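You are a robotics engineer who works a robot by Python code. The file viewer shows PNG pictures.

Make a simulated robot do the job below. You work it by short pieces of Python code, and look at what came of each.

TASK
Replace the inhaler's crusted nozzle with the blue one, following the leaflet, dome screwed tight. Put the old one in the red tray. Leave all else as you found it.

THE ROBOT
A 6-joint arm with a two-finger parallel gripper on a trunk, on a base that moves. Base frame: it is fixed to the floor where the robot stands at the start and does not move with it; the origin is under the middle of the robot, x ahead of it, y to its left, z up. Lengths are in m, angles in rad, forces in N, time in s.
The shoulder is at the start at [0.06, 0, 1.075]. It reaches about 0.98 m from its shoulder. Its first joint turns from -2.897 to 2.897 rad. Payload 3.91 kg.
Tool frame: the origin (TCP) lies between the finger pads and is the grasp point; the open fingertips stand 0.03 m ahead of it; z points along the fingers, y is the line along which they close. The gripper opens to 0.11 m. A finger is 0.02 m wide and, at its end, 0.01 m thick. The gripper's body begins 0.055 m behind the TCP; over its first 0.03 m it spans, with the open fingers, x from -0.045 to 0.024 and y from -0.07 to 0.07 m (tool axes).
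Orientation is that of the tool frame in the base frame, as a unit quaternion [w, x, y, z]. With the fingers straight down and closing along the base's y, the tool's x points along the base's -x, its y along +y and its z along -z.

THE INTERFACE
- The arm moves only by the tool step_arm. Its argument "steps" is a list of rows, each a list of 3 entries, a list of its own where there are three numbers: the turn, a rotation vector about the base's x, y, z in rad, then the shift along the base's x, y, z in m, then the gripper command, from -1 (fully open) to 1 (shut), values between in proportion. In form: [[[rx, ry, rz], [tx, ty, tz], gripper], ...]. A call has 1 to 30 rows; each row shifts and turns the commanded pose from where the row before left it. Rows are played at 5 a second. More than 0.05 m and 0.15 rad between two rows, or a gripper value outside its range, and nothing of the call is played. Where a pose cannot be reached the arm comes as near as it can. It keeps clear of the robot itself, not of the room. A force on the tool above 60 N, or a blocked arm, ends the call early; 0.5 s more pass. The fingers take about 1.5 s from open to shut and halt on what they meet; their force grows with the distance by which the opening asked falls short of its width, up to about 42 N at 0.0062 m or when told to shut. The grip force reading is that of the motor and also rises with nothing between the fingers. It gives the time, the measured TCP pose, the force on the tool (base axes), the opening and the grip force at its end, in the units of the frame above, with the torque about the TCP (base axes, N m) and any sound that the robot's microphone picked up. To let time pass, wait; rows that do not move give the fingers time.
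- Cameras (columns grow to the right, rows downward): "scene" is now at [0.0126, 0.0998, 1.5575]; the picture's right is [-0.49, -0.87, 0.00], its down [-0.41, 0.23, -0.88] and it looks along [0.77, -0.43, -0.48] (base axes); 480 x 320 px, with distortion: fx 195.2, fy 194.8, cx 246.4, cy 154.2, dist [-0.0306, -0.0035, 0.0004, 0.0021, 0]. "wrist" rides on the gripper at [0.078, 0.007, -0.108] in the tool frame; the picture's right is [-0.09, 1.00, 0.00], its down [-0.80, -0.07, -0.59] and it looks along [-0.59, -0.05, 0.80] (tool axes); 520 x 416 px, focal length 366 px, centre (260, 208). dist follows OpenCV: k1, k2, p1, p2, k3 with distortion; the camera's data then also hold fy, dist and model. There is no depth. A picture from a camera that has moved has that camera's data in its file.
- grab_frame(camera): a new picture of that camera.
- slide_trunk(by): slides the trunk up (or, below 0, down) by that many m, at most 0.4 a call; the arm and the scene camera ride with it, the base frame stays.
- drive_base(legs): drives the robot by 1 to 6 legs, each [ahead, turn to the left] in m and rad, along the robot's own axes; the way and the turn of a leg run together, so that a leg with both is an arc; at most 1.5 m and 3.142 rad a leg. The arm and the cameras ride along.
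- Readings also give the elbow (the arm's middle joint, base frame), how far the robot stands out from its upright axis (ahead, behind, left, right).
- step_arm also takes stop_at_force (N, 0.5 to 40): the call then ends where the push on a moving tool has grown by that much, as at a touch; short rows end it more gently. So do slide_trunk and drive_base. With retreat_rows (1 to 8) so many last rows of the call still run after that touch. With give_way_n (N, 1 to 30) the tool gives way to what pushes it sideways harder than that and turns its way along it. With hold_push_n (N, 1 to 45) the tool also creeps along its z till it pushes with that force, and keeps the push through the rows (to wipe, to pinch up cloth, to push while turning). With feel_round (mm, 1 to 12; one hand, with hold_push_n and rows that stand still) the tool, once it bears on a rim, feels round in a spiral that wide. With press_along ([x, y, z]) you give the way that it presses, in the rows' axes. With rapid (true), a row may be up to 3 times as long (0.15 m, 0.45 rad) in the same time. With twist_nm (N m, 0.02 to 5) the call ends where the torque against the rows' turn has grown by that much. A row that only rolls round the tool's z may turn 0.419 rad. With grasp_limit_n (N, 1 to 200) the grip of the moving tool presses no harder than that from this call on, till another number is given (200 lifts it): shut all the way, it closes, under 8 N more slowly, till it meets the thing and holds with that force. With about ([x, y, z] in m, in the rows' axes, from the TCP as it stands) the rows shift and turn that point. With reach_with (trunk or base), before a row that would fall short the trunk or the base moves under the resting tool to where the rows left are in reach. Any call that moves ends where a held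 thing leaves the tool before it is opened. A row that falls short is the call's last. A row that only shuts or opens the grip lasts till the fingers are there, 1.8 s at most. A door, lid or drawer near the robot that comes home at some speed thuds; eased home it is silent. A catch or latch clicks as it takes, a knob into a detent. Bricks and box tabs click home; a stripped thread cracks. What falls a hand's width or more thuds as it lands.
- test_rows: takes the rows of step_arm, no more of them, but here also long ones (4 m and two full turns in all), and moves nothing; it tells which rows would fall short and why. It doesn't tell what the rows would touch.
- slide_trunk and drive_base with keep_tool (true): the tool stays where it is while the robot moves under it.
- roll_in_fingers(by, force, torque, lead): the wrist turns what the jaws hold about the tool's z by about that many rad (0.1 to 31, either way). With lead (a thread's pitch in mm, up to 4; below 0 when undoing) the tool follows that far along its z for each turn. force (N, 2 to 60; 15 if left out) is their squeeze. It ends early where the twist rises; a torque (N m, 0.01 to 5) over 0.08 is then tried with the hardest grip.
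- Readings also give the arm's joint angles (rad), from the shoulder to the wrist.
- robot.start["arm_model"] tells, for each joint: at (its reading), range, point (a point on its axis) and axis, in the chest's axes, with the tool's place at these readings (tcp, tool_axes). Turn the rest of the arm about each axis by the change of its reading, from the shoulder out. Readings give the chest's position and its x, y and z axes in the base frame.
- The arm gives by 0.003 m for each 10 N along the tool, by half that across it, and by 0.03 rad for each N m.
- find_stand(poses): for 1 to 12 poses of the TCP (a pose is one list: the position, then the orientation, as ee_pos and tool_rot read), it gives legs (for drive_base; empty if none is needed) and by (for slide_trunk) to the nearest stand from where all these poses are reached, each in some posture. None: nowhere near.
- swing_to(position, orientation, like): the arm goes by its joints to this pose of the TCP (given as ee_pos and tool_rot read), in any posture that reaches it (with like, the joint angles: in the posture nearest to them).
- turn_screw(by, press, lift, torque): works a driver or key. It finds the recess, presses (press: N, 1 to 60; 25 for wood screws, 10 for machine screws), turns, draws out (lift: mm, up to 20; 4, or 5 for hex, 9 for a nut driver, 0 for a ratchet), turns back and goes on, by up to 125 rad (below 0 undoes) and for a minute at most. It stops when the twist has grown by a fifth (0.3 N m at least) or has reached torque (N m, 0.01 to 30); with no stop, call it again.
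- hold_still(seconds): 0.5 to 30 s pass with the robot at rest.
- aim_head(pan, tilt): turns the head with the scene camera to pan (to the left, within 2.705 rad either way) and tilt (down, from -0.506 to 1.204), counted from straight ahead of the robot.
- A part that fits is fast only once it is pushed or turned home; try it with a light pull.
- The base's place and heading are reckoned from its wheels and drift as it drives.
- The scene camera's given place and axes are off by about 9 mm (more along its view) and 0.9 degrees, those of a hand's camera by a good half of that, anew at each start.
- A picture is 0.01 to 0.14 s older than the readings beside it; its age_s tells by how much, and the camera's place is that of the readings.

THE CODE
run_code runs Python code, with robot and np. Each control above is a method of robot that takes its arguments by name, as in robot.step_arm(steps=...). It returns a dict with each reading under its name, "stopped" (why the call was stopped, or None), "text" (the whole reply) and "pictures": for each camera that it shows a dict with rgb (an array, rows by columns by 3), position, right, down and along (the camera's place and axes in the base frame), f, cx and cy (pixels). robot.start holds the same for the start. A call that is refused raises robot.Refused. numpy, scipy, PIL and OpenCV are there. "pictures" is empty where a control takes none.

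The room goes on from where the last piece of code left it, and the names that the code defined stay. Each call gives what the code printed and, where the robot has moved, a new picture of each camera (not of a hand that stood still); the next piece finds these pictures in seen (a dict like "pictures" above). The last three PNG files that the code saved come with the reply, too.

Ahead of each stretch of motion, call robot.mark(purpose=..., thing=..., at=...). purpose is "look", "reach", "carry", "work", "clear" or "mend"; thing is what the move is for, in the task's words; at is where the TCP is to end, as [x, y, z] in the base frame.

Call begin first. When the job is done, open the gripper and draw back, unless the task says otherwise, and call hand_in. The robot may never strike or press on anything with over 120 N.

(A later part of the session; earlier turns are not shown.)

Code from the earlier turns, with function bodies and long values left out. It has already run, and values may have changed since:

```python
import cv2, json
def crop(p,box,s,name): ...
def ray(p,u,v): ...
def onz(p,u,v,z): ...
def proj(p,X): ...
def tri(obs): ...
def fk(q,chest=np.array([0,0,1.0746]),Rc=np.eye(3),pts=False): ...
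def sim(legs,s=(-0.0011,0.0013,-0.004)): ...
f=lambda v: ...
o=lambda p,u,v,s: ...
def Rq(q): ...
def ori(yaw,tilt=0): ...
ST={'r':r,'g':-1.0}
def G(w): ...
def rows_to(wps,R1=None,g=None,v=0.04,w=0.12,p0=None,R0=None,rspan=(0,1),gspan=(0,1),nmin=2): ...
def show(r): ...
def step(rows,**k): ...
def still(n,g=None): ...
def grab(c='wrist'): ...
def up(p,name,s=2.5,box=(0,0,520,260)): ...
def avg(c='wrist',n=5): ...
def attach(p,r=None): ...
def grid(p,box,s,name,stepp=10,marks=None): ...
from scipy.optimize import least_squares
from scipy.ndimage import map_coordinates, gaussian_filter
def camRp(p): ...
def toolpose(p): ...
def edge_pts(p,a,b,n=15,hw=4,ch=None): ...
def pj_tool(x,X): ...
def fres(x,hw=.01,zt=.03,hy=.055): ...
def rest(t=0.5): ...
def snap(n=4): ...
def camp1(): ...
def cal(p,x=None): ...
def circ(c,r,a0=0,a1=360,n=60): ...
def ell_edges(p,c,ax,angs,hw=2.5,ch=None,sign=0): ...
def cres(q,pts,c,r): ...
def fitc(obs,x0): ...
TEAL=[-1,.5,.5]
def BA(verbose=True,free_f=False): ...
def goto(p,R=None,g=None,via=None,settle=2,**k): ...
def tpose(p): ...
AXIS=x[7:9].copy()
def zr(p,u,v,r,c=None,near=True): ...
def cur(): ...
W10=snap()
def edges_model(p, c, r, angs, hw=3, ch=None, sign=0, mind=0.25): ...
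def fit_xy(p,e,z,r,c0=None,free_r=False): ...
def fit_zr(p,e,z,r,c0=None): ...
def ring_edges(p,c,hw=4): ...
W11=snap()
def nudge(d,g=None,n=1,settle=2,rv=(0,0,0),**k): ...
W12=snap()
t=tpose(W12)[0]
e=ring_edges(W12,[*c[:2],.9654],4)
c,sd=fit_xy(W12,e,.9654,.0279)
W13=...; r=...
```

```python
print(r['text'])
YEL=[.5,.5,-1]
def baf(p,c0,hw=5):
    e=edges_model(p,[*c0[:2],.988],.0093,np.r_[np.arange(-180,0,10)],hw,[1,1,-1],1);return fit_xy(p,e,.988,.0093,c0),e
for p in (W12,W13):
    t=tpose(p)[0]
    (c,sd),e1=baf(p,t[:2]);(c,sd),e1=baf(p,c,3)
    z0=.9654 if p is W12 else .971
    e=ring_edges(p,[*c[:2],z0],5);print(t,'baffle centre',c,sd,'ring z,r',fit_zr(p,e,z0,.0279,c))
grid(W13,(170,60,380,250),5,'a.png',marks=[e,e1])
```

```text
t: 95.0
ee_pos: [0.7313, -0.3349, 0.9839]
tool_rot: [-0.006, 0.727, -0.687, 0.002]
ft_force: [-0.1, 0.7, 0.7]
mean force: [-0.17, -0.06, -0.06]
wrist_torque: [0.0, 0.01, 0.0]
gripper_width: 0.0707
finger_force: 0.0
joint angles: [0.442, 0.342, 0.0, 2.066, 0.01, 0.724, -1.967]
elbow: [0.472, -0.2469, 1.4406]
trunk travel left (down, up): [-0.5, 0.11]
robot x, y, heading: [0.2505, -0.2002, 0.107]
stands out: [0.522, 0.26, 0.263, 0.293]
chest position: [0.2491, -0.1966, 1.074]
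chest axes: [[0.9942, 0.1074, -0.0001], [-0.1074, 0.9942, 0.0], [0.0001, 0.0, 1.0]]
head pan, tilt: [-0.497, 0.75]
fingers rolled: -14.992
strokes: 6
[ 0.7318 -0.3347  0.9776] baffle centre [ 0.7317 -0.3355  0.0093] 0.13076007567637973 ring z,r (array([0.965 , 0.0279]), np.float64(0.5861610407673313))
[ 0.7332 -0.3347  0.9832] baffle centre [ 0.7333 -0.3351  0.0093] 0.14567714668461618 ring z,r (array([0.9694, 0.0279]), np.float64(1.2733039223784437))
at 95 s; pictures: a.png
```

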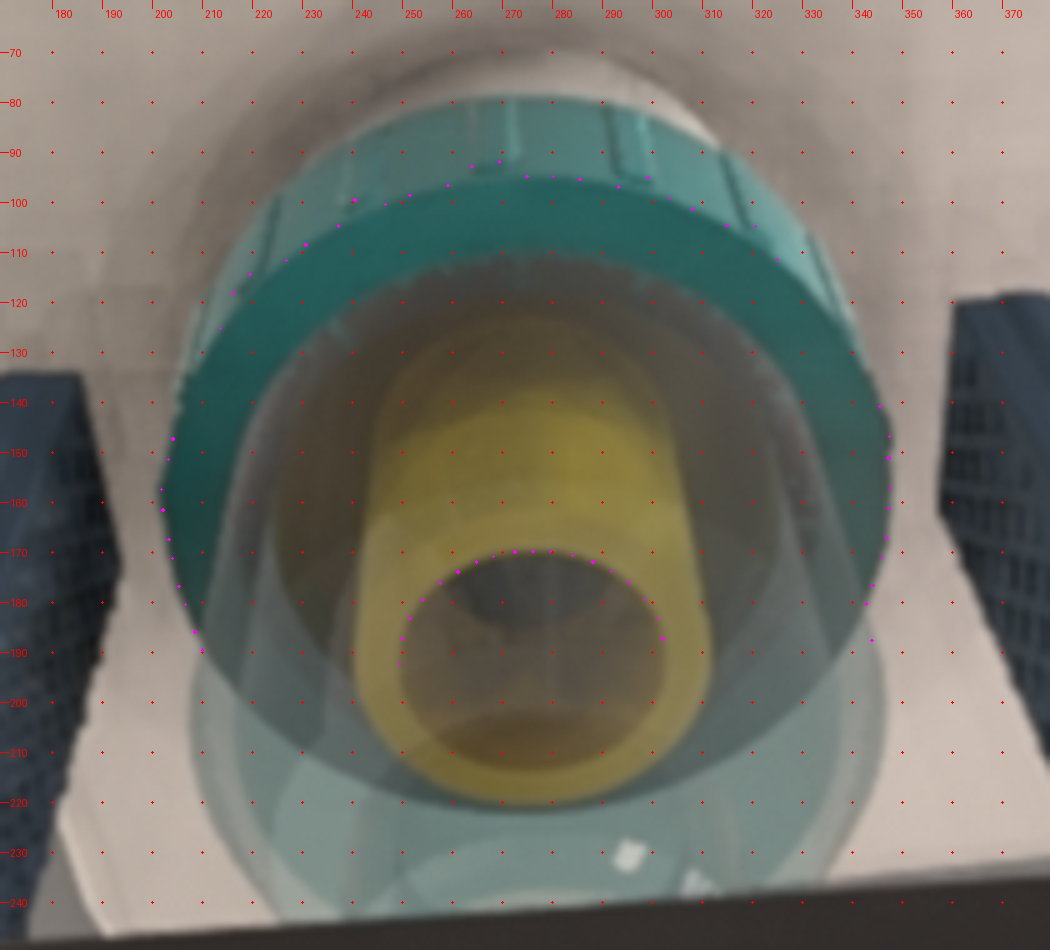

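```python
r=robot.roll_in_fingers(by=-10,force=20,lead=-2);ST['r']=r;show(r)
W14=snap();print(tpose(W14)[0]);grid(W14,(170,60,380,250),5,'a.png')
```

```text
{'t': 124.7, 'stopped': 'it has come off its thread and is still held', 'ee_pos': [0.7314, -0.3364, 0.9921], 'tool_rot': [-0.002, 0.918, -0.396, -0.003], 'ft_force': [0.0, -1.2, 0.2], 'wrist_torque': [0.04, 0.02, 0.0], 'gripper_width': 0.0555, 'finger_force': 20.6, 'joint angles': [0.442, 0.335, 0.0, 2.053, 0.005, 0.759, -2.667]}
  > fingers rolled: -6.981
  > strokes: 3
  > stopped: it has come off its thread and is still held
[ 0.7331 -0.3351  0.9907]
at 125 s; pictures: scene, wrist, a.png
```

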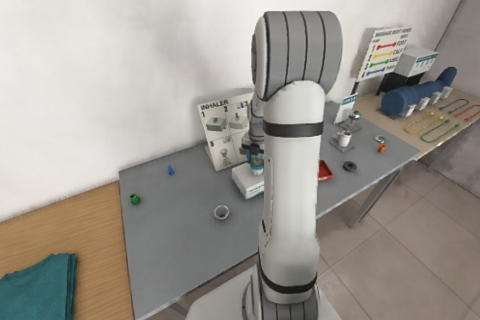

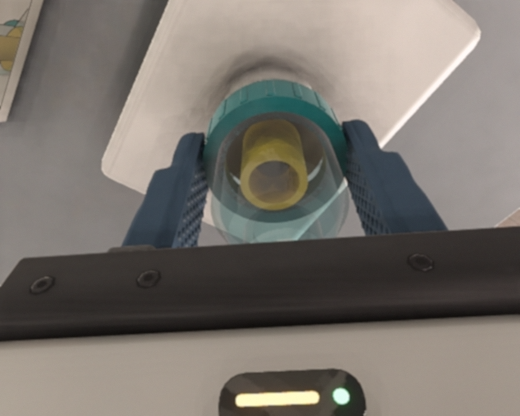

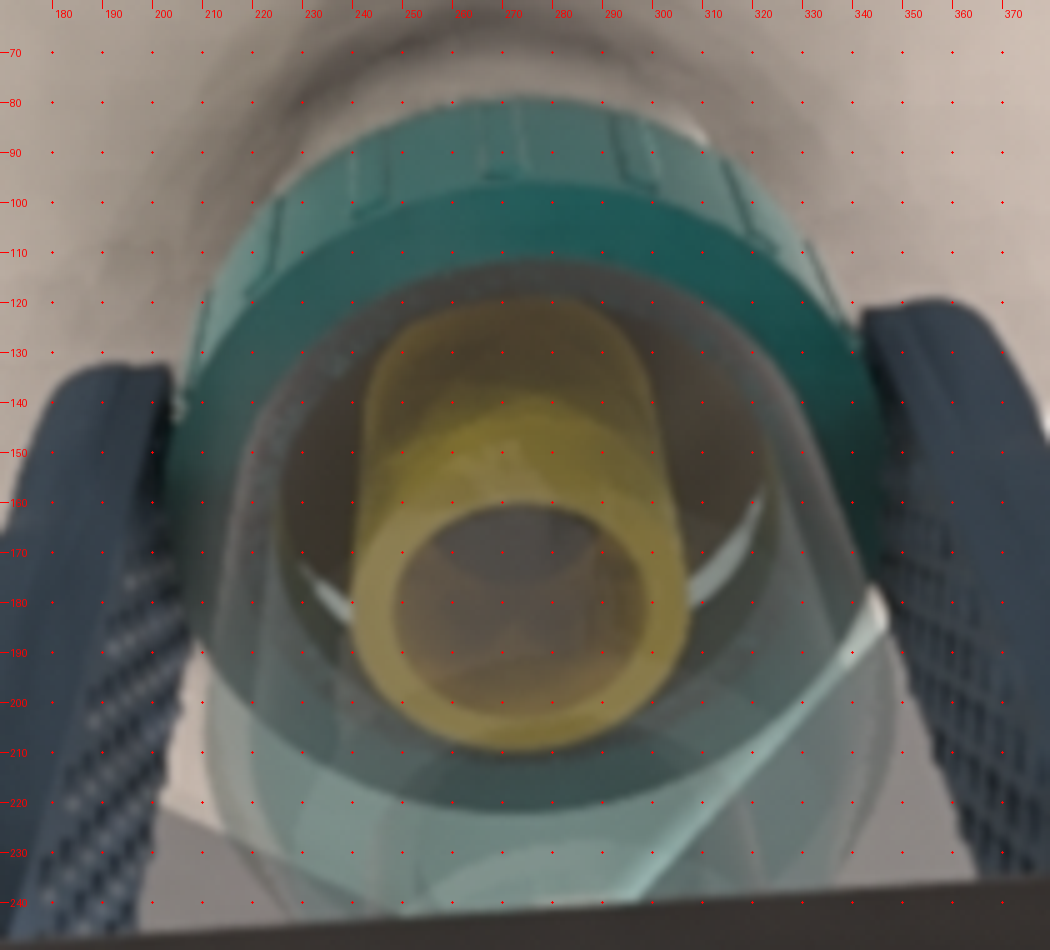

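```python
DOME_OFF=tpose(W14)[0].copy()
robot.mark(purpose="carry",thing="dome",at=[0.735,-0.14,0.883])
pc,Rc=cur()
r=step([[[0,0,0],[0,0,d],1.0] for d in(.005,.008,.01,.01,.01,.01)],stop_at_force=6)
W15=snap();grid(W15,(170,20,380,250),4,'a.png')
if r['stopped'] is None:
    r=goto([0.735,-0.14,0.897],ori(1.0),via=[[0.733,-0.28,1.055],[0.735,-0.15,0.985]],settle=0,w=0.14,rspan=(0,.9))
    r=step([[[0,0,0],[0,0,-.003],1.0]]*9,stop_at_force=2.0)
    W16=snap();print(tpose(W16)[0]);grid(W16,(170,60,380,250),4,'b.png')
```

```text
{'t': 127.3, 'stopped': None, 'ee_pos': [0.7313, -0.3353, 1.0423], 'tool_rot': [-0.002, 0.919, -0.395, -0.003], 'ft_force': [0.6, 0.7, -0.2], 'wrist_torque': [-0.03, 0.01, 0.01], 'gripper_width': 0.0553, 'finger_force': 24.7, 'joint angles': [0.442, 0.253, 0.0, 2.0, 0.005, 0.894, -2.665]}
  > joints allow a turn about the tool's z of: [5.585, -0.349]
{'t': 130.6, 'stopped': None, 'ee_pos': [0.7348, -0.1405, 0.898], 'tool_rot': [-0.002, -0.478, 0.878, -0.001], 'ft_force': [0.0, 0.6, -0.2], 'wrist_torque': [0.01, -0.02, -0.01], 'gripper_width': 0.0553, 'finger_force': 24.7, 'joint angles': [-0.009, 0.485, 0.0, 2.162, -0.009, 0.497, -0.873]}
  > joints allow a turn about the tool's z of: [3.84, -2.094]
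{'t': 132.6, 'stopped': "stopped in row 7: the force on the tool changed by as much as was asked; the commanded pose now lies on the row's line, as far along as the tool got", 'ee_pos': [0.7342, -0.1392, 0.8816], 'tool_rot': [-0.002, -0.478, 0.878, -0.001], 'ft_force': [-0.3, -0.3, 0.8], 'wrist_torque': [0.01, 0.01, 0.01], 'gripper_width': 0.0553, 'finger_force': 24.4, 'joint angles': [-0.012, 0.524, 0.0, 2.162, -0.009, 0.459, -0.869]}
  > joints allow a turn about the tool's z of: [3.84, -2.094]
  > stopped in row 7: the force on the tool changed by as much as was asked; the commanded pose now lies on the row's line, as far along as the tool got
[ 0.736  -0.1377  0.8819]
at 133 s; pictures: scene, wrist, a.png, b.png
```

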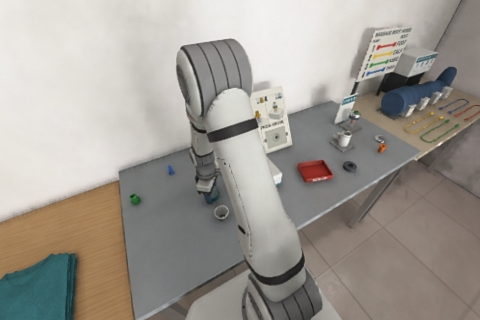

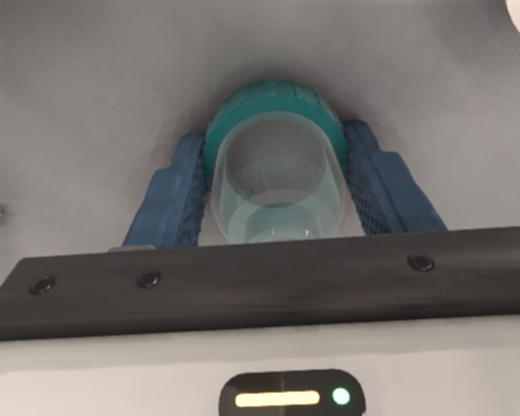

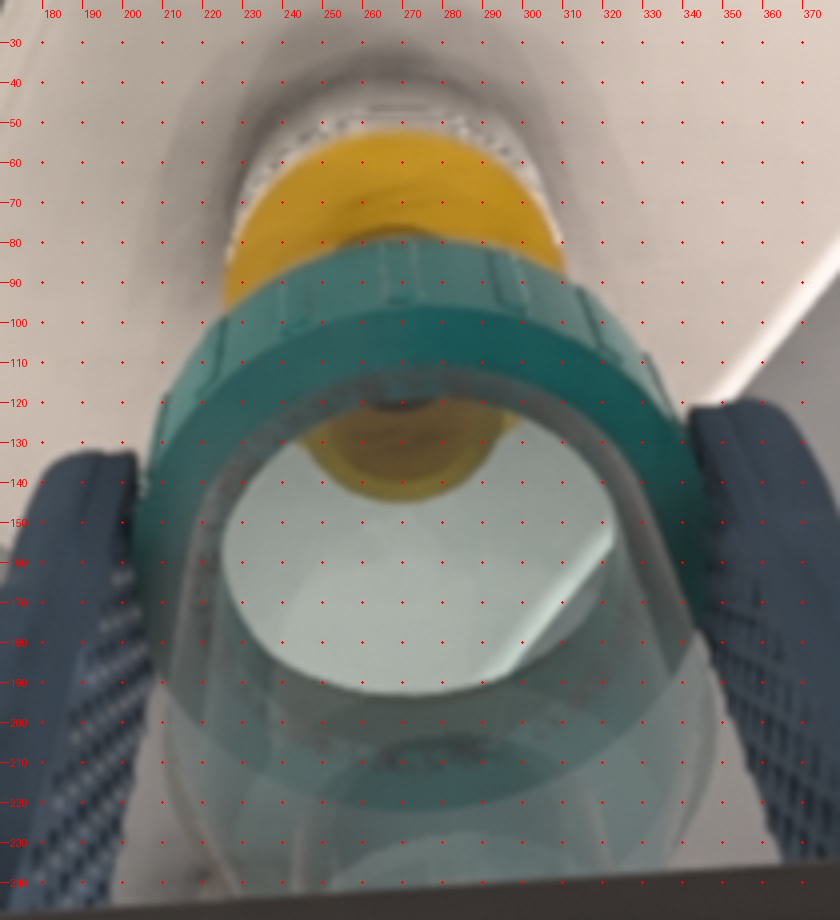

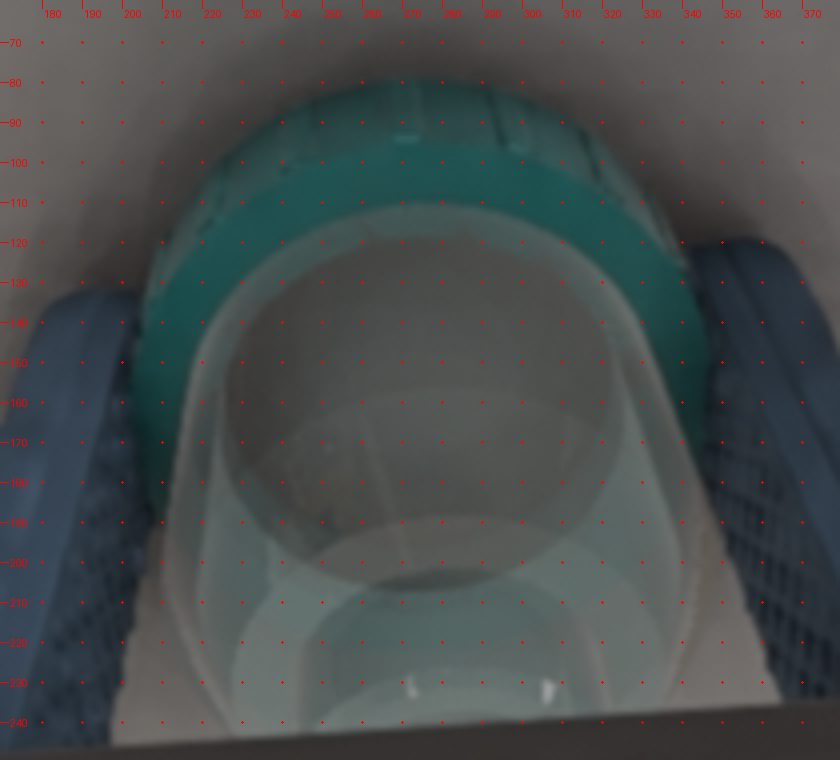

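```python
DOME_TAB=tpose(W16)[0].copy()
robot.mark(purpose="clear",thing="dome",at=[0.735,-0.14,0.97])
r=step(still(1,G(0.074)))
robot.mark(purpose="reach",thing="baffle",at=[0.7325,-0.3352,0.992])
pc=cur()[0]
r=goto([0.7325,-0.3352,1.03],ori(0.4),G(0.045),via=[pc+[0,0,.05],pc+[0,-0.01,.12],[0.733,-0.28,1.055]],rspan=(.25,.95),gspan=(.35,.9))
W17=snap();t=tpose(W17)[0]
(c,sd),e1=baf(W17,AXIS);(c,sd),e1=baf(W17,c,3);print(t,c,sd,c[:2]-t[:2])
grid(W17,(190,20,360,220),5,'a.png',marks=[e1])
```

```text
{'t': 133.1, 'stopped': None, 'ee_pos': [0.7349, -0.1405, 0.8804], 'tool_rot': [-0.002, -0.478, 0.878, -0.001], 'ft_force': [-0.8, 0.0, -0.1], 'wrist_torque': [-0.04, 0.01, 0.0], 'gripper_width': 0.0743, 'finger_force': 0.0, 'joint angles': [-0.01, 0.524, 0.0, 2.162, -0.009, 0.459, -0.873]}
  > mean force: [-0.08, -0.31, 0.31]
  > joints allow a turn about the tool's z of: [3.84, -2.094]
{'t': 136.3, 'stopped': None, 'ee_pos': [0.7304, -0.3337, 1.0296], 'tool_rot': [0.001, -0.202, 0.979, 0.001], 'ft_force': [-0.4, 0.1, -0.2], 'wrist_torque': [-0.01, 0.03, 0.01], 'gripper_width': 0.0452, 'finger_force': 0.0, 'joint angles': [0.44, 0.267, 0.0, 2.025, 0.005, 0.85, -0.74]}
  > mean force: [0.0, -0.22, -0.36]
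  > joints allow a turn about the tool's z of: [3.665, -2.269]
[ 0.7299 -0.3343  1.0291] [ 0.7322 -0.3351  0.0093] 0.13116717625790958 [ 0.0023 -0.0008]
at 136 s; pictures: scene, wrist, a.png
```

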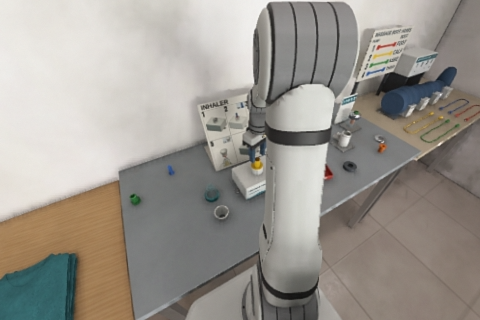

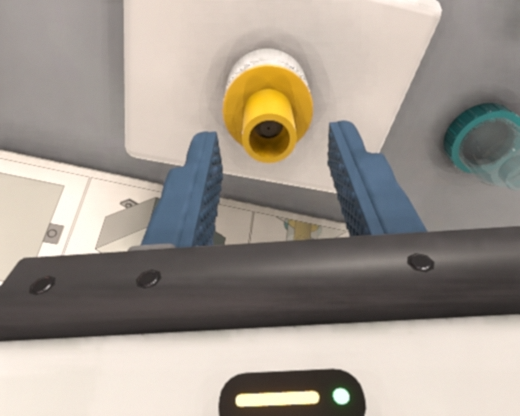

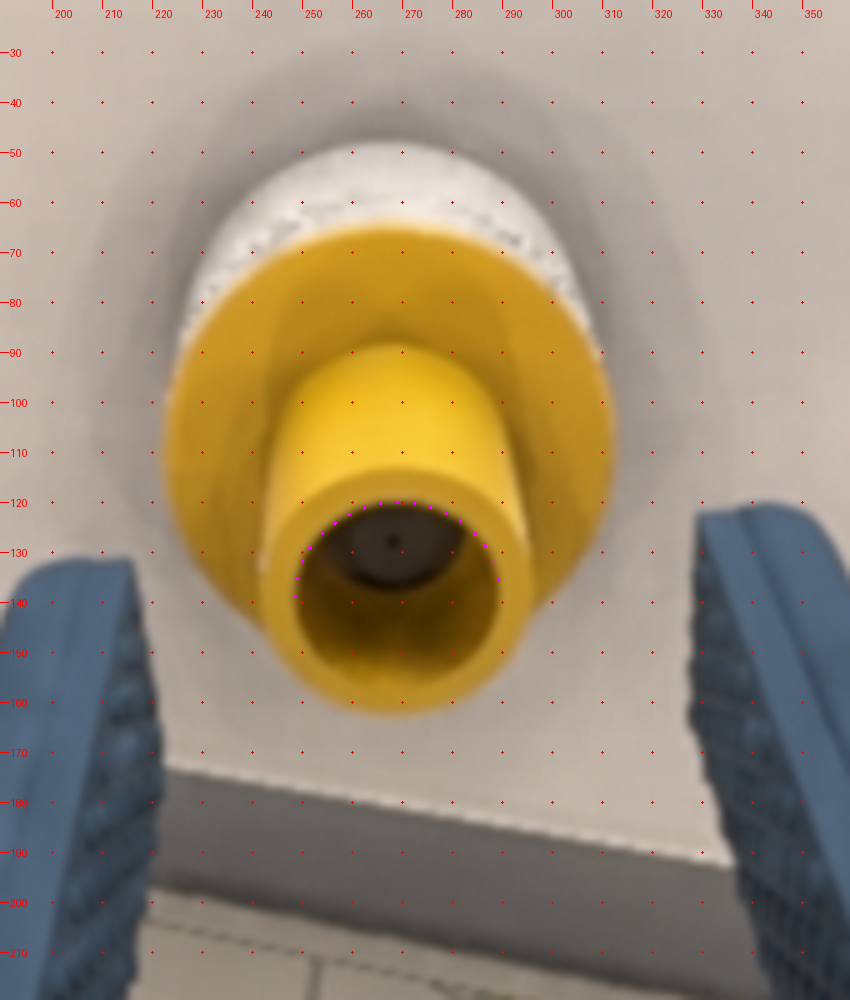

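```python
ef=ell_edges(W17,(267.3,108.5),(45.4,43.3),np.r_[np.arange(-220,-165,5),np.arange(-15,45,5)],ch=YEL,sign=-1)
ef2=np.vstack([ef,[[267,65.2],[250,68.6],[285,68.5]]])
print('flange',fit_zr(W17,ef2,.958,.0225,c))
print('tube foot',zr(W17,268,88.3,.0124,c[:2]))
print('nozzle top',zr(W17,268,127.7,0,c[:2]))
print('cup foot',[zr(W17,266,47.8,q,c[:2]) for q in(.022,.0225,.023)])
robot.mark(purpose="reach",thing="baffle",at=[0.7325,-0.3352,0.994])
r=goto([c[0],c[1],0.994],ori(0.4),G(0.038),v=0.015)
W18=snap();t=tpose(W18)[0]
(c,sd),e1=baf(W18,AXIS);(c,sd),e1=baf(W18,c,3);print(t,c,sd,c[:2]-t[:2])
grid(W18,(190,50,360,230),5,'a.png',marks=[e1])
```

```text
flange (array([0.9557, 0.0234]), np.float64(0.18277548479254993))
tube foot 0.956082660674456
nozzle top 0.9752820320600281
cup foot [np.float64(0.9155043540111876), np.float64(0.9176549258576847), np.float64(0.9198052607606121)]
{'t': 137.5, 'stopped': None, 'ee_pos': [0.7335, -0.3337, 0.9952], 'tool_rot': [-0.002, -0.197, 0.98, -0.002], 'ft_force': [-0.4, -0.2, -0.2], 'wrist_torque': [0.04, 0.02, -0.01], 'gripper_width': 0.038, 'finger_force': 0.0, 'joint angles': [0.435, 0.328, 0.0, 2.049, -0.009, 0.764, -0.717]}
  > mean force: [0.29, -0.14, 0.21]
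  > joints allow a turn about the tool's z of: [3.665, -2.269]
[ 0.7334 -0.3342  0.9953] [ 0.7325 -0.3347  0.0093] 0.11008088177799123 [-0.0009 -0.0005]
at 138 s; pictures: scene, wrist, a.png
```

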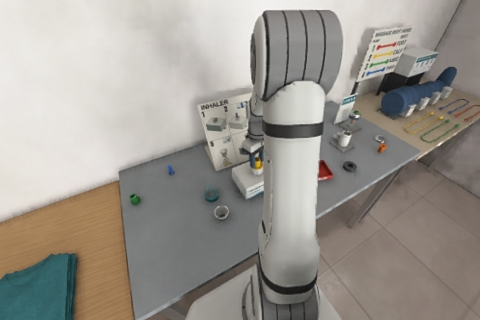

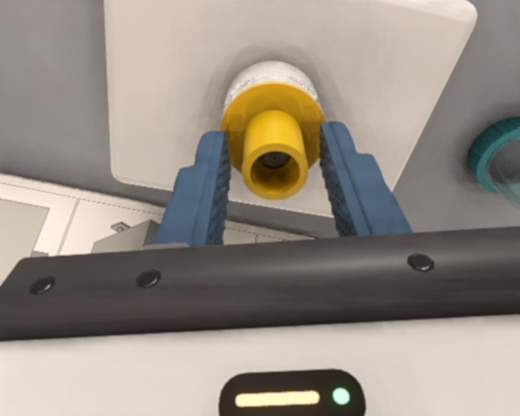

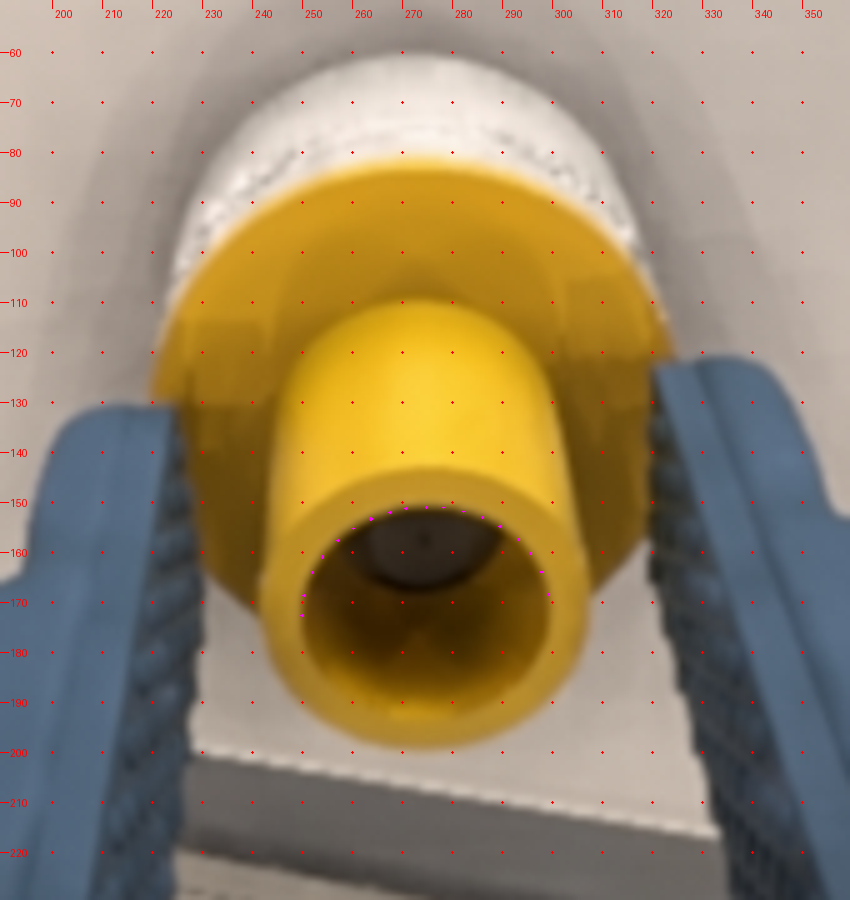

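```python
r=step(still(2,1.0),grasp_limit_n=15)
W19=snap();BAF_HOME=tpose(W19)[0].copy();(c,sd),e1=baf(W19,c,3);print(BAF_HOME,c,c[:2]-BAF_HOME[:2])
robot.mark(purpose="carry",thing="baffle",at=[0.68,-0.04,0.89])
r=step([[[0,0,0],[0,0,d],1.0] for d in(.004,.006,.008,.01,.01,.01)],stop_at_force=12)
W20=snap();grid(W20,(190,20,360,230),5,'a.png')
```

```text
{'t': 139.3, 'stopped': None, 'ee_pos': [0.7338, -0.3339, 0.9955], 'tool_rot': [-0.003, -0.197, 0.98, -0.002], 'ft_force': [0.2, -0.1, -0.2], 'wrist_torque': [0.01, 0.02, 0.0], 'gripper_width': 0.0236, 'finger_force': 12.1, 'joint angles': [0.435, 0.328, 0.0, 2.047, -0.009, 0.766, -0.717]}
  > mean force: [-0.04, 0.0, 0.2]
  > joints allow a turn about the tool's z of: [3.665, -2.269]
[ 0.7336 -0.3345  0.9956] [ 0.7328 -0.3348  0.0093] [-0.0008 -0.0003]
{'t': 141.6, 'stopped': None, 'ee_pos': [0.7343, -0.336, 1.0422], 'tool_rot': [-0.002, -0.197, 0.98, -0.002], 'ft_force': [1.1, 0.6, 0.8], 'wrist_torque': [0.02, 0.0, 0.0], 'gripper_width': 0.0236, 'finger_force': 12.1, 'joint angles': [0.436, 0.255, 0.0, 1.998, -0.007, 0.888, -0.721]}
  > joints allow a turn about the tool's z of: [3.665, -2.269]
at 142 s; pictures: scene, wrist, a.png
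```

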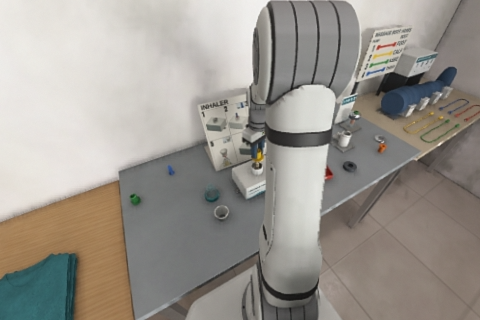

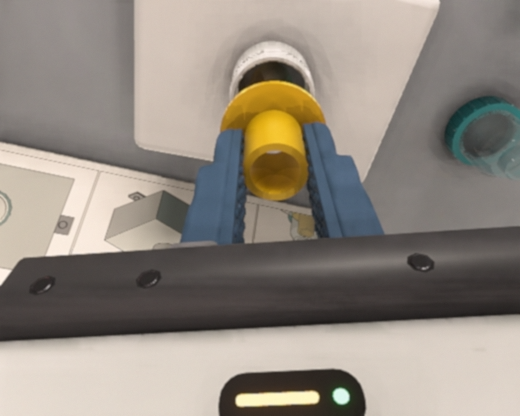

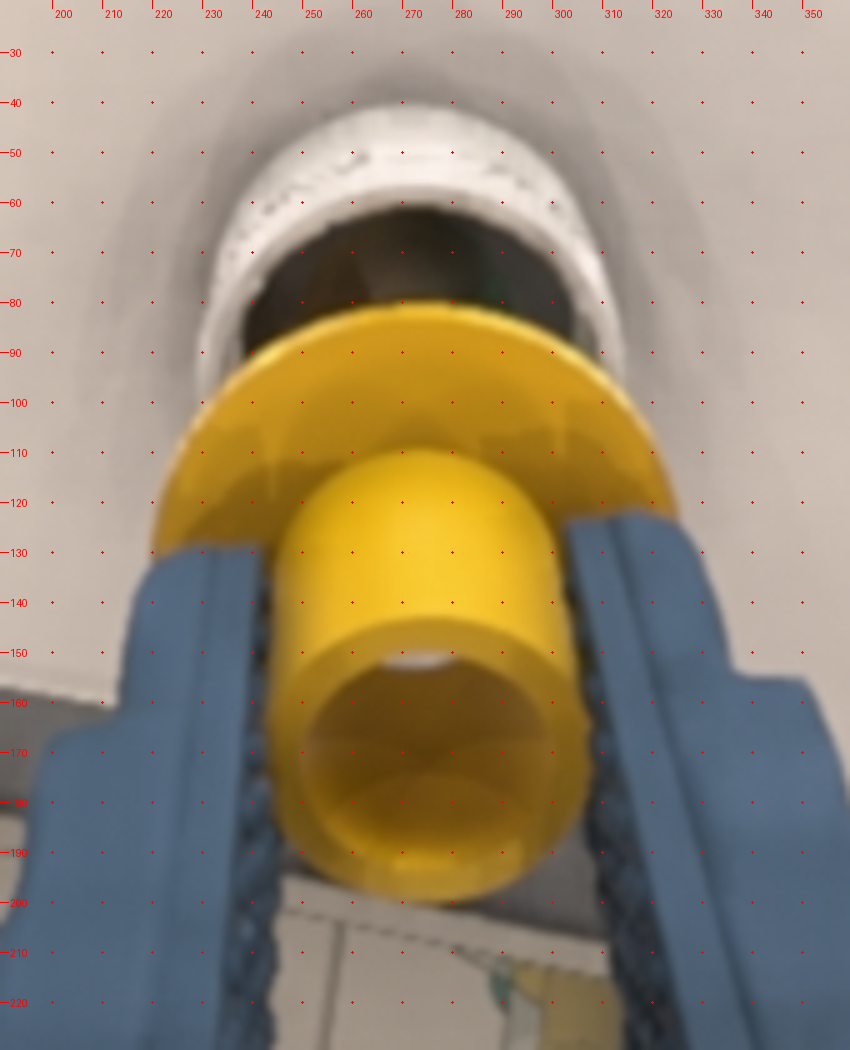

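```python
robot.mark(purpose="carry",thing="baffle",at=[0.60,-0.37,0.892])
rows=rows_to([[0.665,-0.355,1.035],[0.607,-0.369,0.97],[0.60,-0.37,0.909]],ori(0.3))
print(robot.test_rows(steps=rows+[[[0,0,0],[0,0,-.025],1.0]])['text'])
r=step(rows)
r=step([[[0,0,0],[0,0,-.003],1.0]]*9,stop_at_force=2.0)
W21=snap();print(tpose(W21)[0]);grid(W21,(190,50,360,230),4,'a.png')
```

```text
every row is in reach
{'t': 143.8, 'stopped': None, 'ee_pos': [0.5991, -0.3706, 0.9085], 'tool_rot': [0.0, -0.15, 0.989, 0.003], 'ft_force': [0.5, 0.7, 0.3], 'wrist_torque': [0.01, 0.01, -0.01], 'gripper_width': 0.0236, 'finger_force': 12.2, 'joint angles': [0.668, 0.332, 0.0, 2.417, 0.01, 0.396, -0.873]}
  > joints allow a turn about the tool's z of: [3.84, -2.094]
{'t': 145.6, 'stopped': "stopped in row 6: the force on the tool changed by as much as was asked; the commanded pose now lies on the row's line, as far along as the tool got", 'ee_pos': [0.5978, -0.3703, 0.8971], 'tool_rot': [0.0, -0.148, 0.989, 0.003], 'ft_force': [0.4, 0.3, 1.2], 'wrist_torque': [0.01, -0.01, -0.04], 'gripper_width': 0.0236, 'finger_force': 12.2, 'joint angles': [0.665, 0.363, 0.0, 2.423, 0.012, 0.361, -0.866]}
  > joints allow a turn about the tool's z of: [3.84, -2.094]
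  > stopped in row 6: the force on the tool changed by as much as was asked; the commanded pose now lies on the row's line, as far along as the tool got
[ 0.5989 -0.3699  0.8958]
at 146 s; pictures: scene, wrist, a.png
```

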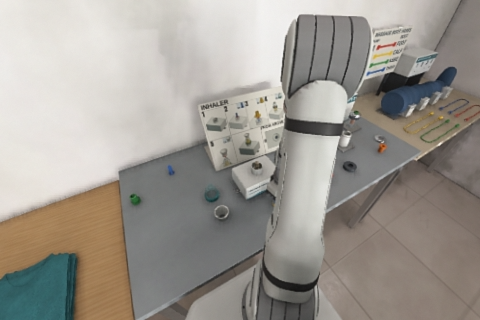

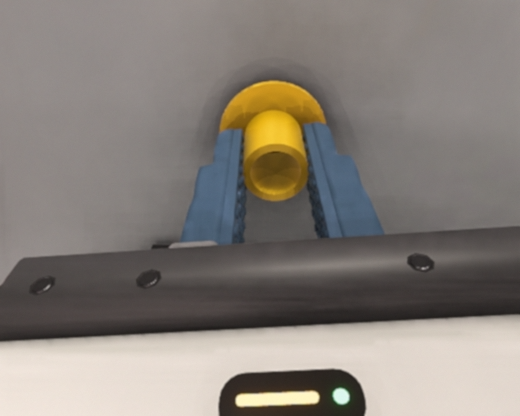

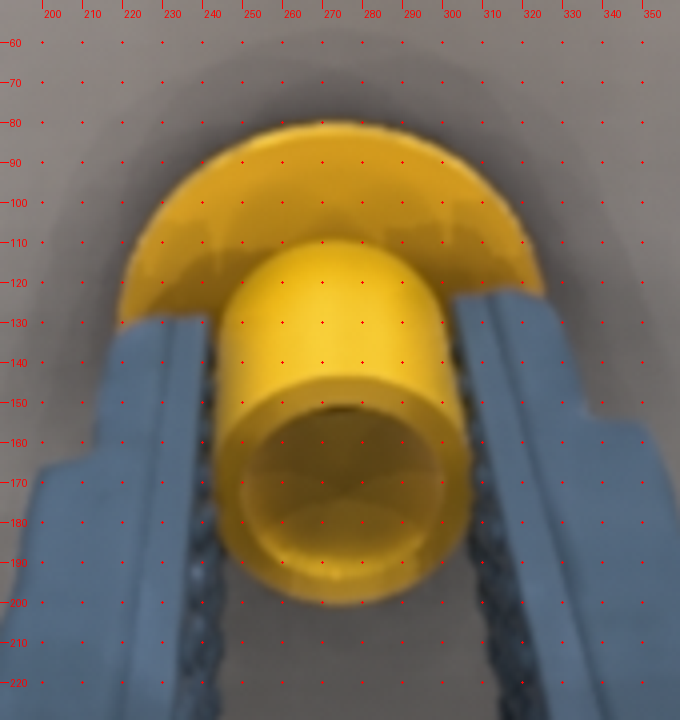

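```python
BAF_TAB=tpose(W21)[0].copy()
robot.mark(purpose="clear",thing="baffle",at=[0.60,-0.37,0.95])
r=step(still(1,G(0.04)))
robot.mark(purpose="reach",thing="crusted nozzle",at=[0.7325,-0.3352,0.987])
pc=cur()[0]
r=goto([0.7325,-0.3352,1.022],ori(0.3),G(0.04),via=[pc+[0,0,.035],pc+[0.012,0.003,.09],[0.68,-0.349,1.035]])
W22=snap();print(tpose(W22)[0]);grid(W22,(200,30,340,180),7,'a.png')
```

```text
{'t': 146.1, 'stopped': None, 'ee_pos': [0.5979, -0.3703, 0.8969], 'tool_rot': [0.0, -0.148, 0.989, 0.003], 'ft_force': [-0.1, -0.2, 0.3], 'wrist_torque': [-0.03, -0.01, -0.02], 'gripper_width': 0.0396, 'finger_force': 0.2, 'joint angles': [0.665, 0.363, 0.0, 2.423, 0.012, 0.361, -0.866]}
  > mean force: [-0.33, 0.09, -0.09]
  > joints allow a turn about the tool's z of: [3.84, -2.094]
{'t': 148.5, 'stopped': None, 'ee_pos': [0.7338, -0.3358, 1.024], 'tool_rot': [-0.001, -0.152, 0.988, 0.002], 'ft_force': [0.0, -0.2, 0.5], 'wrist_torque': [0.0, -0.02, -0.03], 'gripper_width': 0.0396, 'finger_force': 0.0, 'joint angles': [0.44, 0.284, 0.0, 2.019, 0.003, 0.838, -0.641]}
  > mean force: [0.71, -0.41, -0.43]
  > joints allow a turn about the tool's z of: [3.665, -2.269]
[ 0.7334 -0.3363  1.0228]
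at 148 s; pictures: scene, wrist, a.png
```

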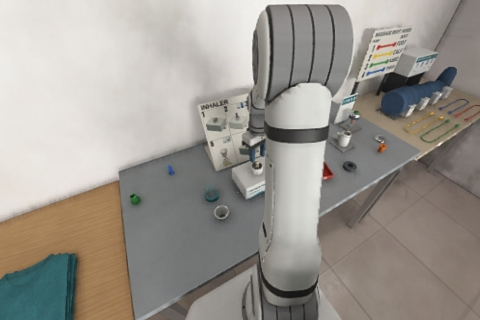

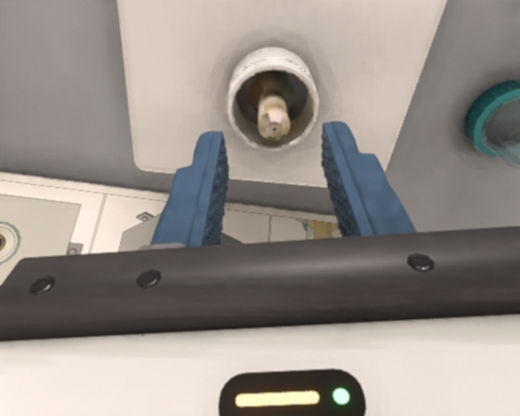

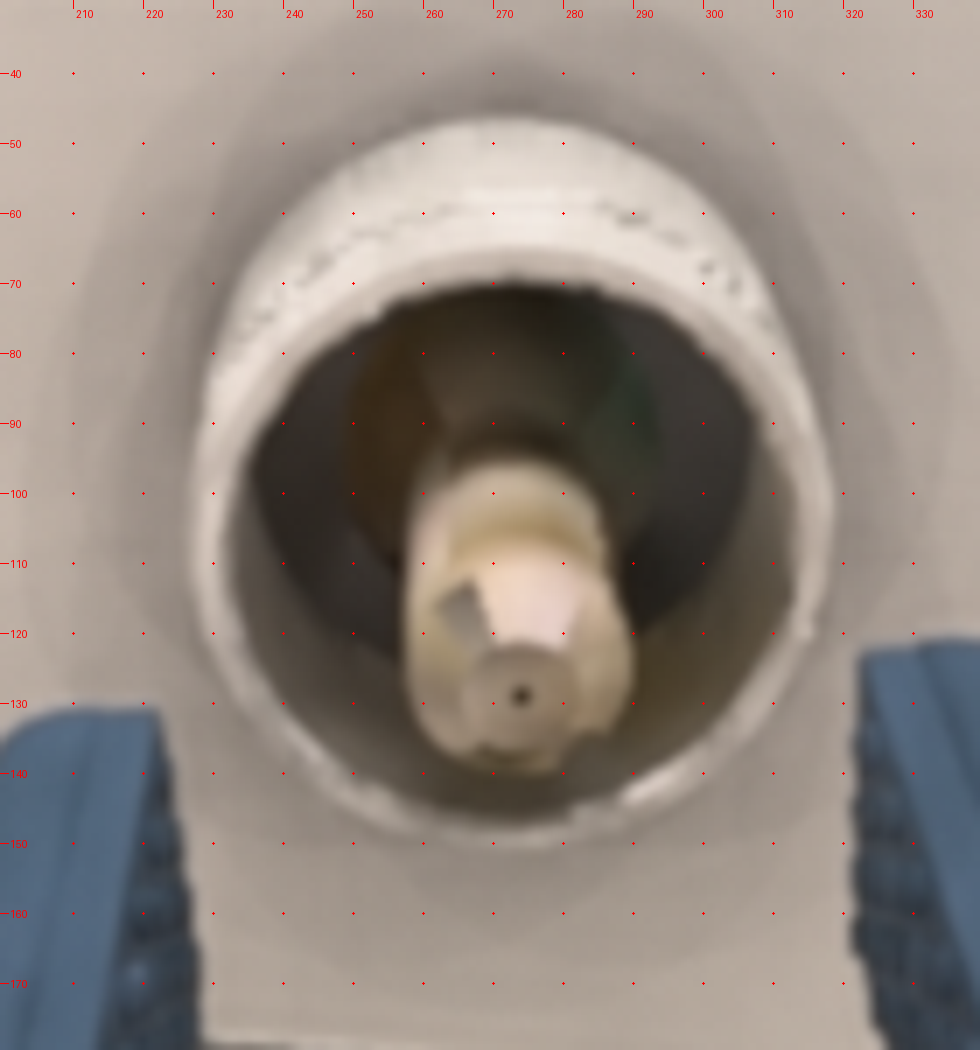

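```python
t=tpose(W22)[0]
c=onz(cal(W22),274,128.9,.9753);print('orifice',c,c[:2]-t[:2])
ei=ell_edges(W22,(272.5,108.5),(41,39),np.r_[np.arange(-180,180,6)],sign=1,hw=3)
print('rim inner',fit_zr(W22,ei,.953,.021,c));zz=fit_zr(W22,ei,.953,.021,c)[0]
print(fit_xy(W22,ei,zz[0],zz[1],c))
print('cup foot',fit_zr(W22,ell_edges(W22,(271,84),(40,37.5),np.arange(-160,-20,6),sign=-1),.918,.0228,c))
print('base of nozzle',fit_zr(W22,np.array([[249,92],[294,92],[255,107],[254,76],[288,76]]),.93,.013,c))
print('floor',fit_zr(W22,np.array([[234.8,97],[307.5,93],[245,117],[300,114],[256,124.3],[291,121.5]]),.93,.02,c))
grid(W22,(200,30,340,180),6,'a.png',marks=[ei])
r=goto([c[0],c[1],0.987],ori(0.3),G(0.03),v=0.015)
W23=snap();t=tpose(W23)[0];print(t);grid(W23,(200,50,350,200),6,'b.png')
```

```text
orifice [ 0.7327 -0.3354  0.9753] [-0.0007  0.0009]
rim inner (array([0.9526, 0.0204]), np.float64(0.6788238663749693))
(array([ 0.7327, -0.3353,  0.0204]), np.float64(0.6713419391967058))
cup foot (array([0.9237, 0.0238]), np.float64(0.10007942828261567))
base of nozzle (array([0.9249, 0.0129]), np.float64(0.4567754692094978))
floor (array([0.9281, 0.0206]), np.float64(0.3675728495679687))
{'t': 149.7, 'stopped': None, 'ee_pos': [0.7302, -0.3338, 0.9874], 'tool_rot': [-0.001, -0.15, 0.989, -0.003], 'ft_force': [-0.7, -0.1, 0.0], 'wrist_torque': [-0.03, 0.01, -0.02], 'gripper_width': 0.03, 'finger_force': 0.0, 'joint angles': [0.435, 0.339, 0.0, 2.061, -0.009, 0.74, -0.621]}
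  > mean force: [-0.18, -0.12, -0.67]
  > joints allow a turn about the tool's z of: [3.491, -2.269]
[ 0.7327 -0.335   0.9867]
at 150 s; pictures: scene, wrist, a.png, b.png
```

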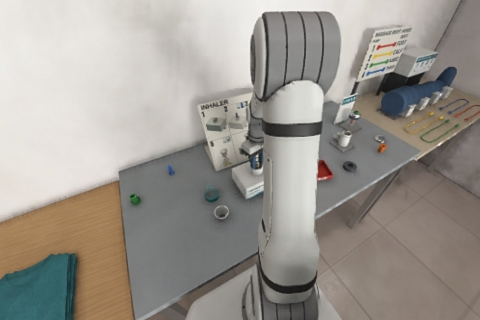

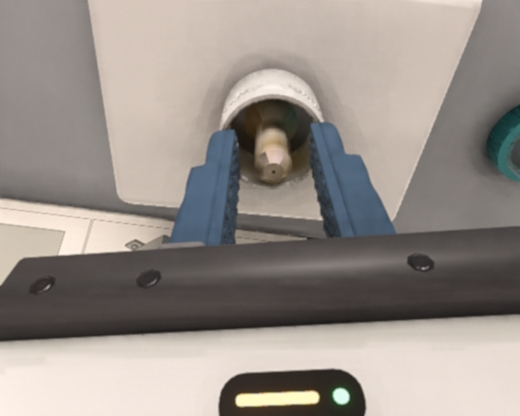

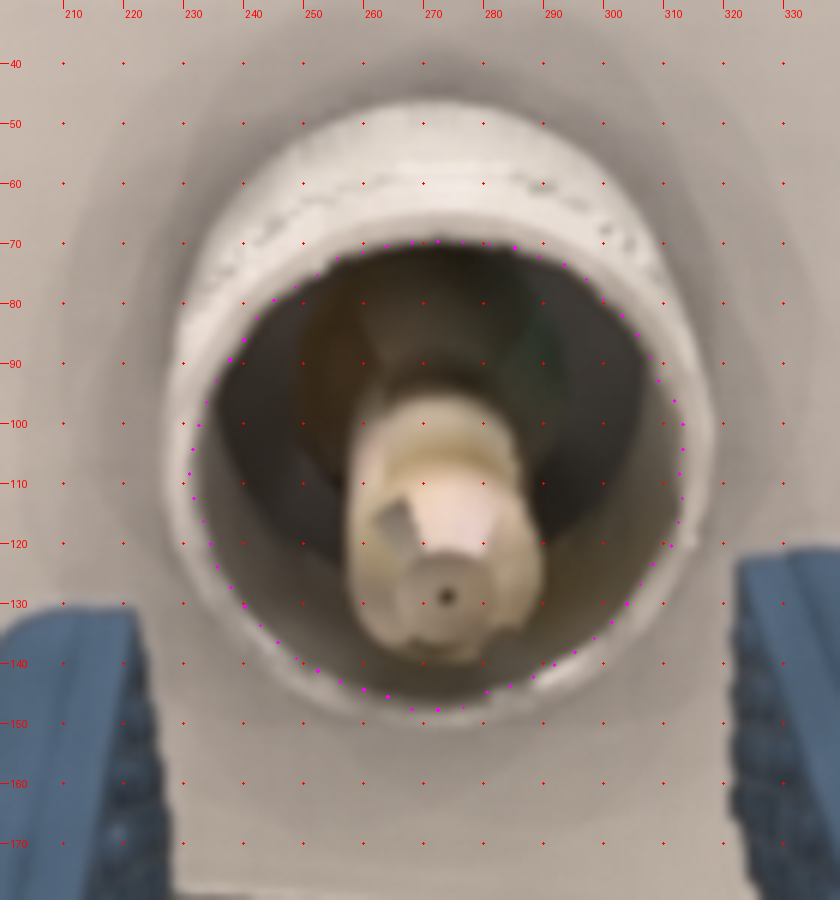

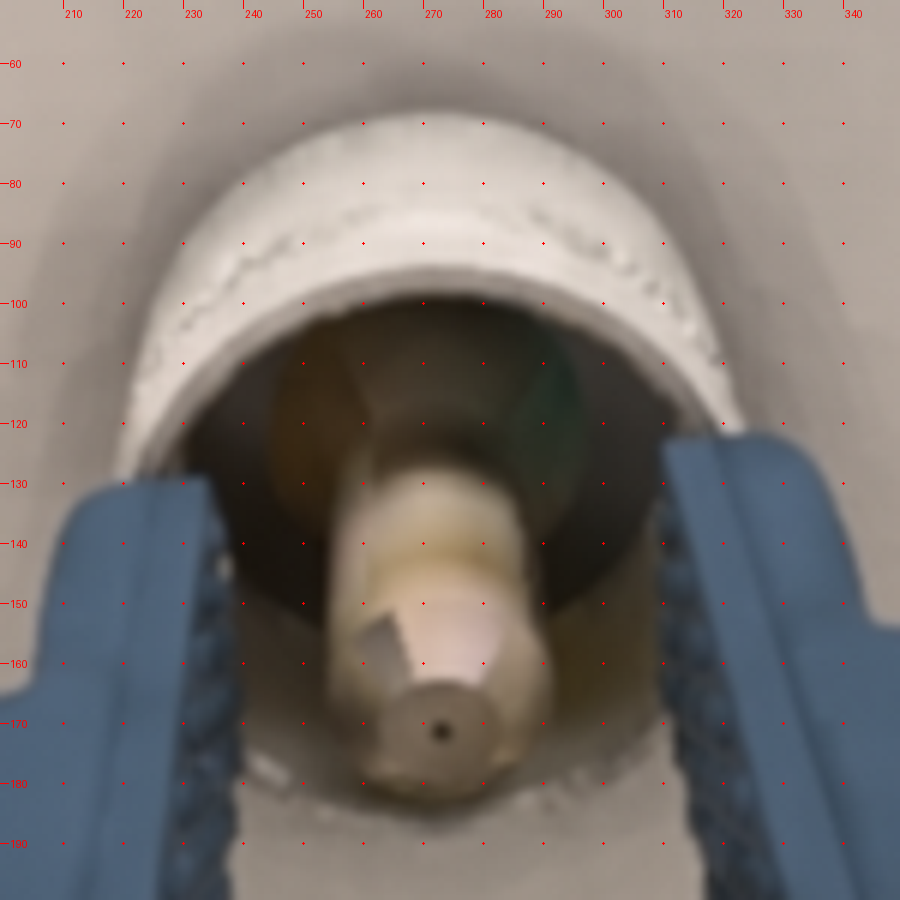

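```python
c=onz(cal(W23),273,171.3,.9753);print('orifice',c,c[:2]-t[:2],tri([(cal(W22),274,128.9),(cal(W23),273,171.3)]))
r=step(still(2,1.0),grasp_limit_n=30)
W24=snap();NOZ_HOME=tpose(W24)[0].copy();print(NOZ_HOME)
robot.mark(purpose="work",thing="crusted nozzle",at=[0.7327,-0.335,1.037])
r=step([[[0,0,0],[0,0,d],1.0] for d in(.003,.004,.005,.006,.008,.008,.008,.008)],stop_at_force=25)
W25=snap();print(tpose(W25)[0]);grid(W24,(200,50,350,200),5,'a.png');grid(W25,(200,30,350,200),6,'b.png')
```

```text
orifice [ 0.7334 -0.3356  0.9753] [ 0.0007 -0.0006] (array([ 0.7305, -0.3363,  0.9803]), [array([-0.3, -0. ]), array([0.4, 0. ])])
{'t': 150.9, 'stopped': None, 'ee_pos': [0.7306, -0.334, 0.9878], 'tool_rot': [-0.001, -0.15, 0.989, -0.003], 'ft_force': [-0.3, -0.4, 0.3], 'wrist_torque': [-0.01, -0.02, -0.01], 'gripper_width': 0.014, 'finger_force': 24.5, 'joint angles': [0.433, 0.339, 0.0, 2.061, -0.01, 0.74, -0.62]}
  > mean force: [-0.04, -0.29, 0.11]
  > joints allow a turn about the tool's z of: [3.491, -2.269]
[ 0.7331 -0.3351  0.9871]
{'t': 153.4, 'stopped': None, 'ee_pos': [0.7329, -0.3346, 1.037], 'tool_rot': [-0.001, -0.15, 0.989, -0.003], 'ft_force': [0.6, -0.2, 0.3], 'wrist_torque': [0.0, 0.01, 0.02], 'gripper_width': 0.014, 'finger_force': 24.0, 'joint angles': [0.433, 0.262, 0.0, 2.009, -0.009, 0.869, -0.621]}
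  > joints allow a turn about the tool's z of: [3.491, -2.269]
[ 0.733  -0.3348  1.0364]
at 153 s; pictures: scene, wrist, a.png, b.png
```

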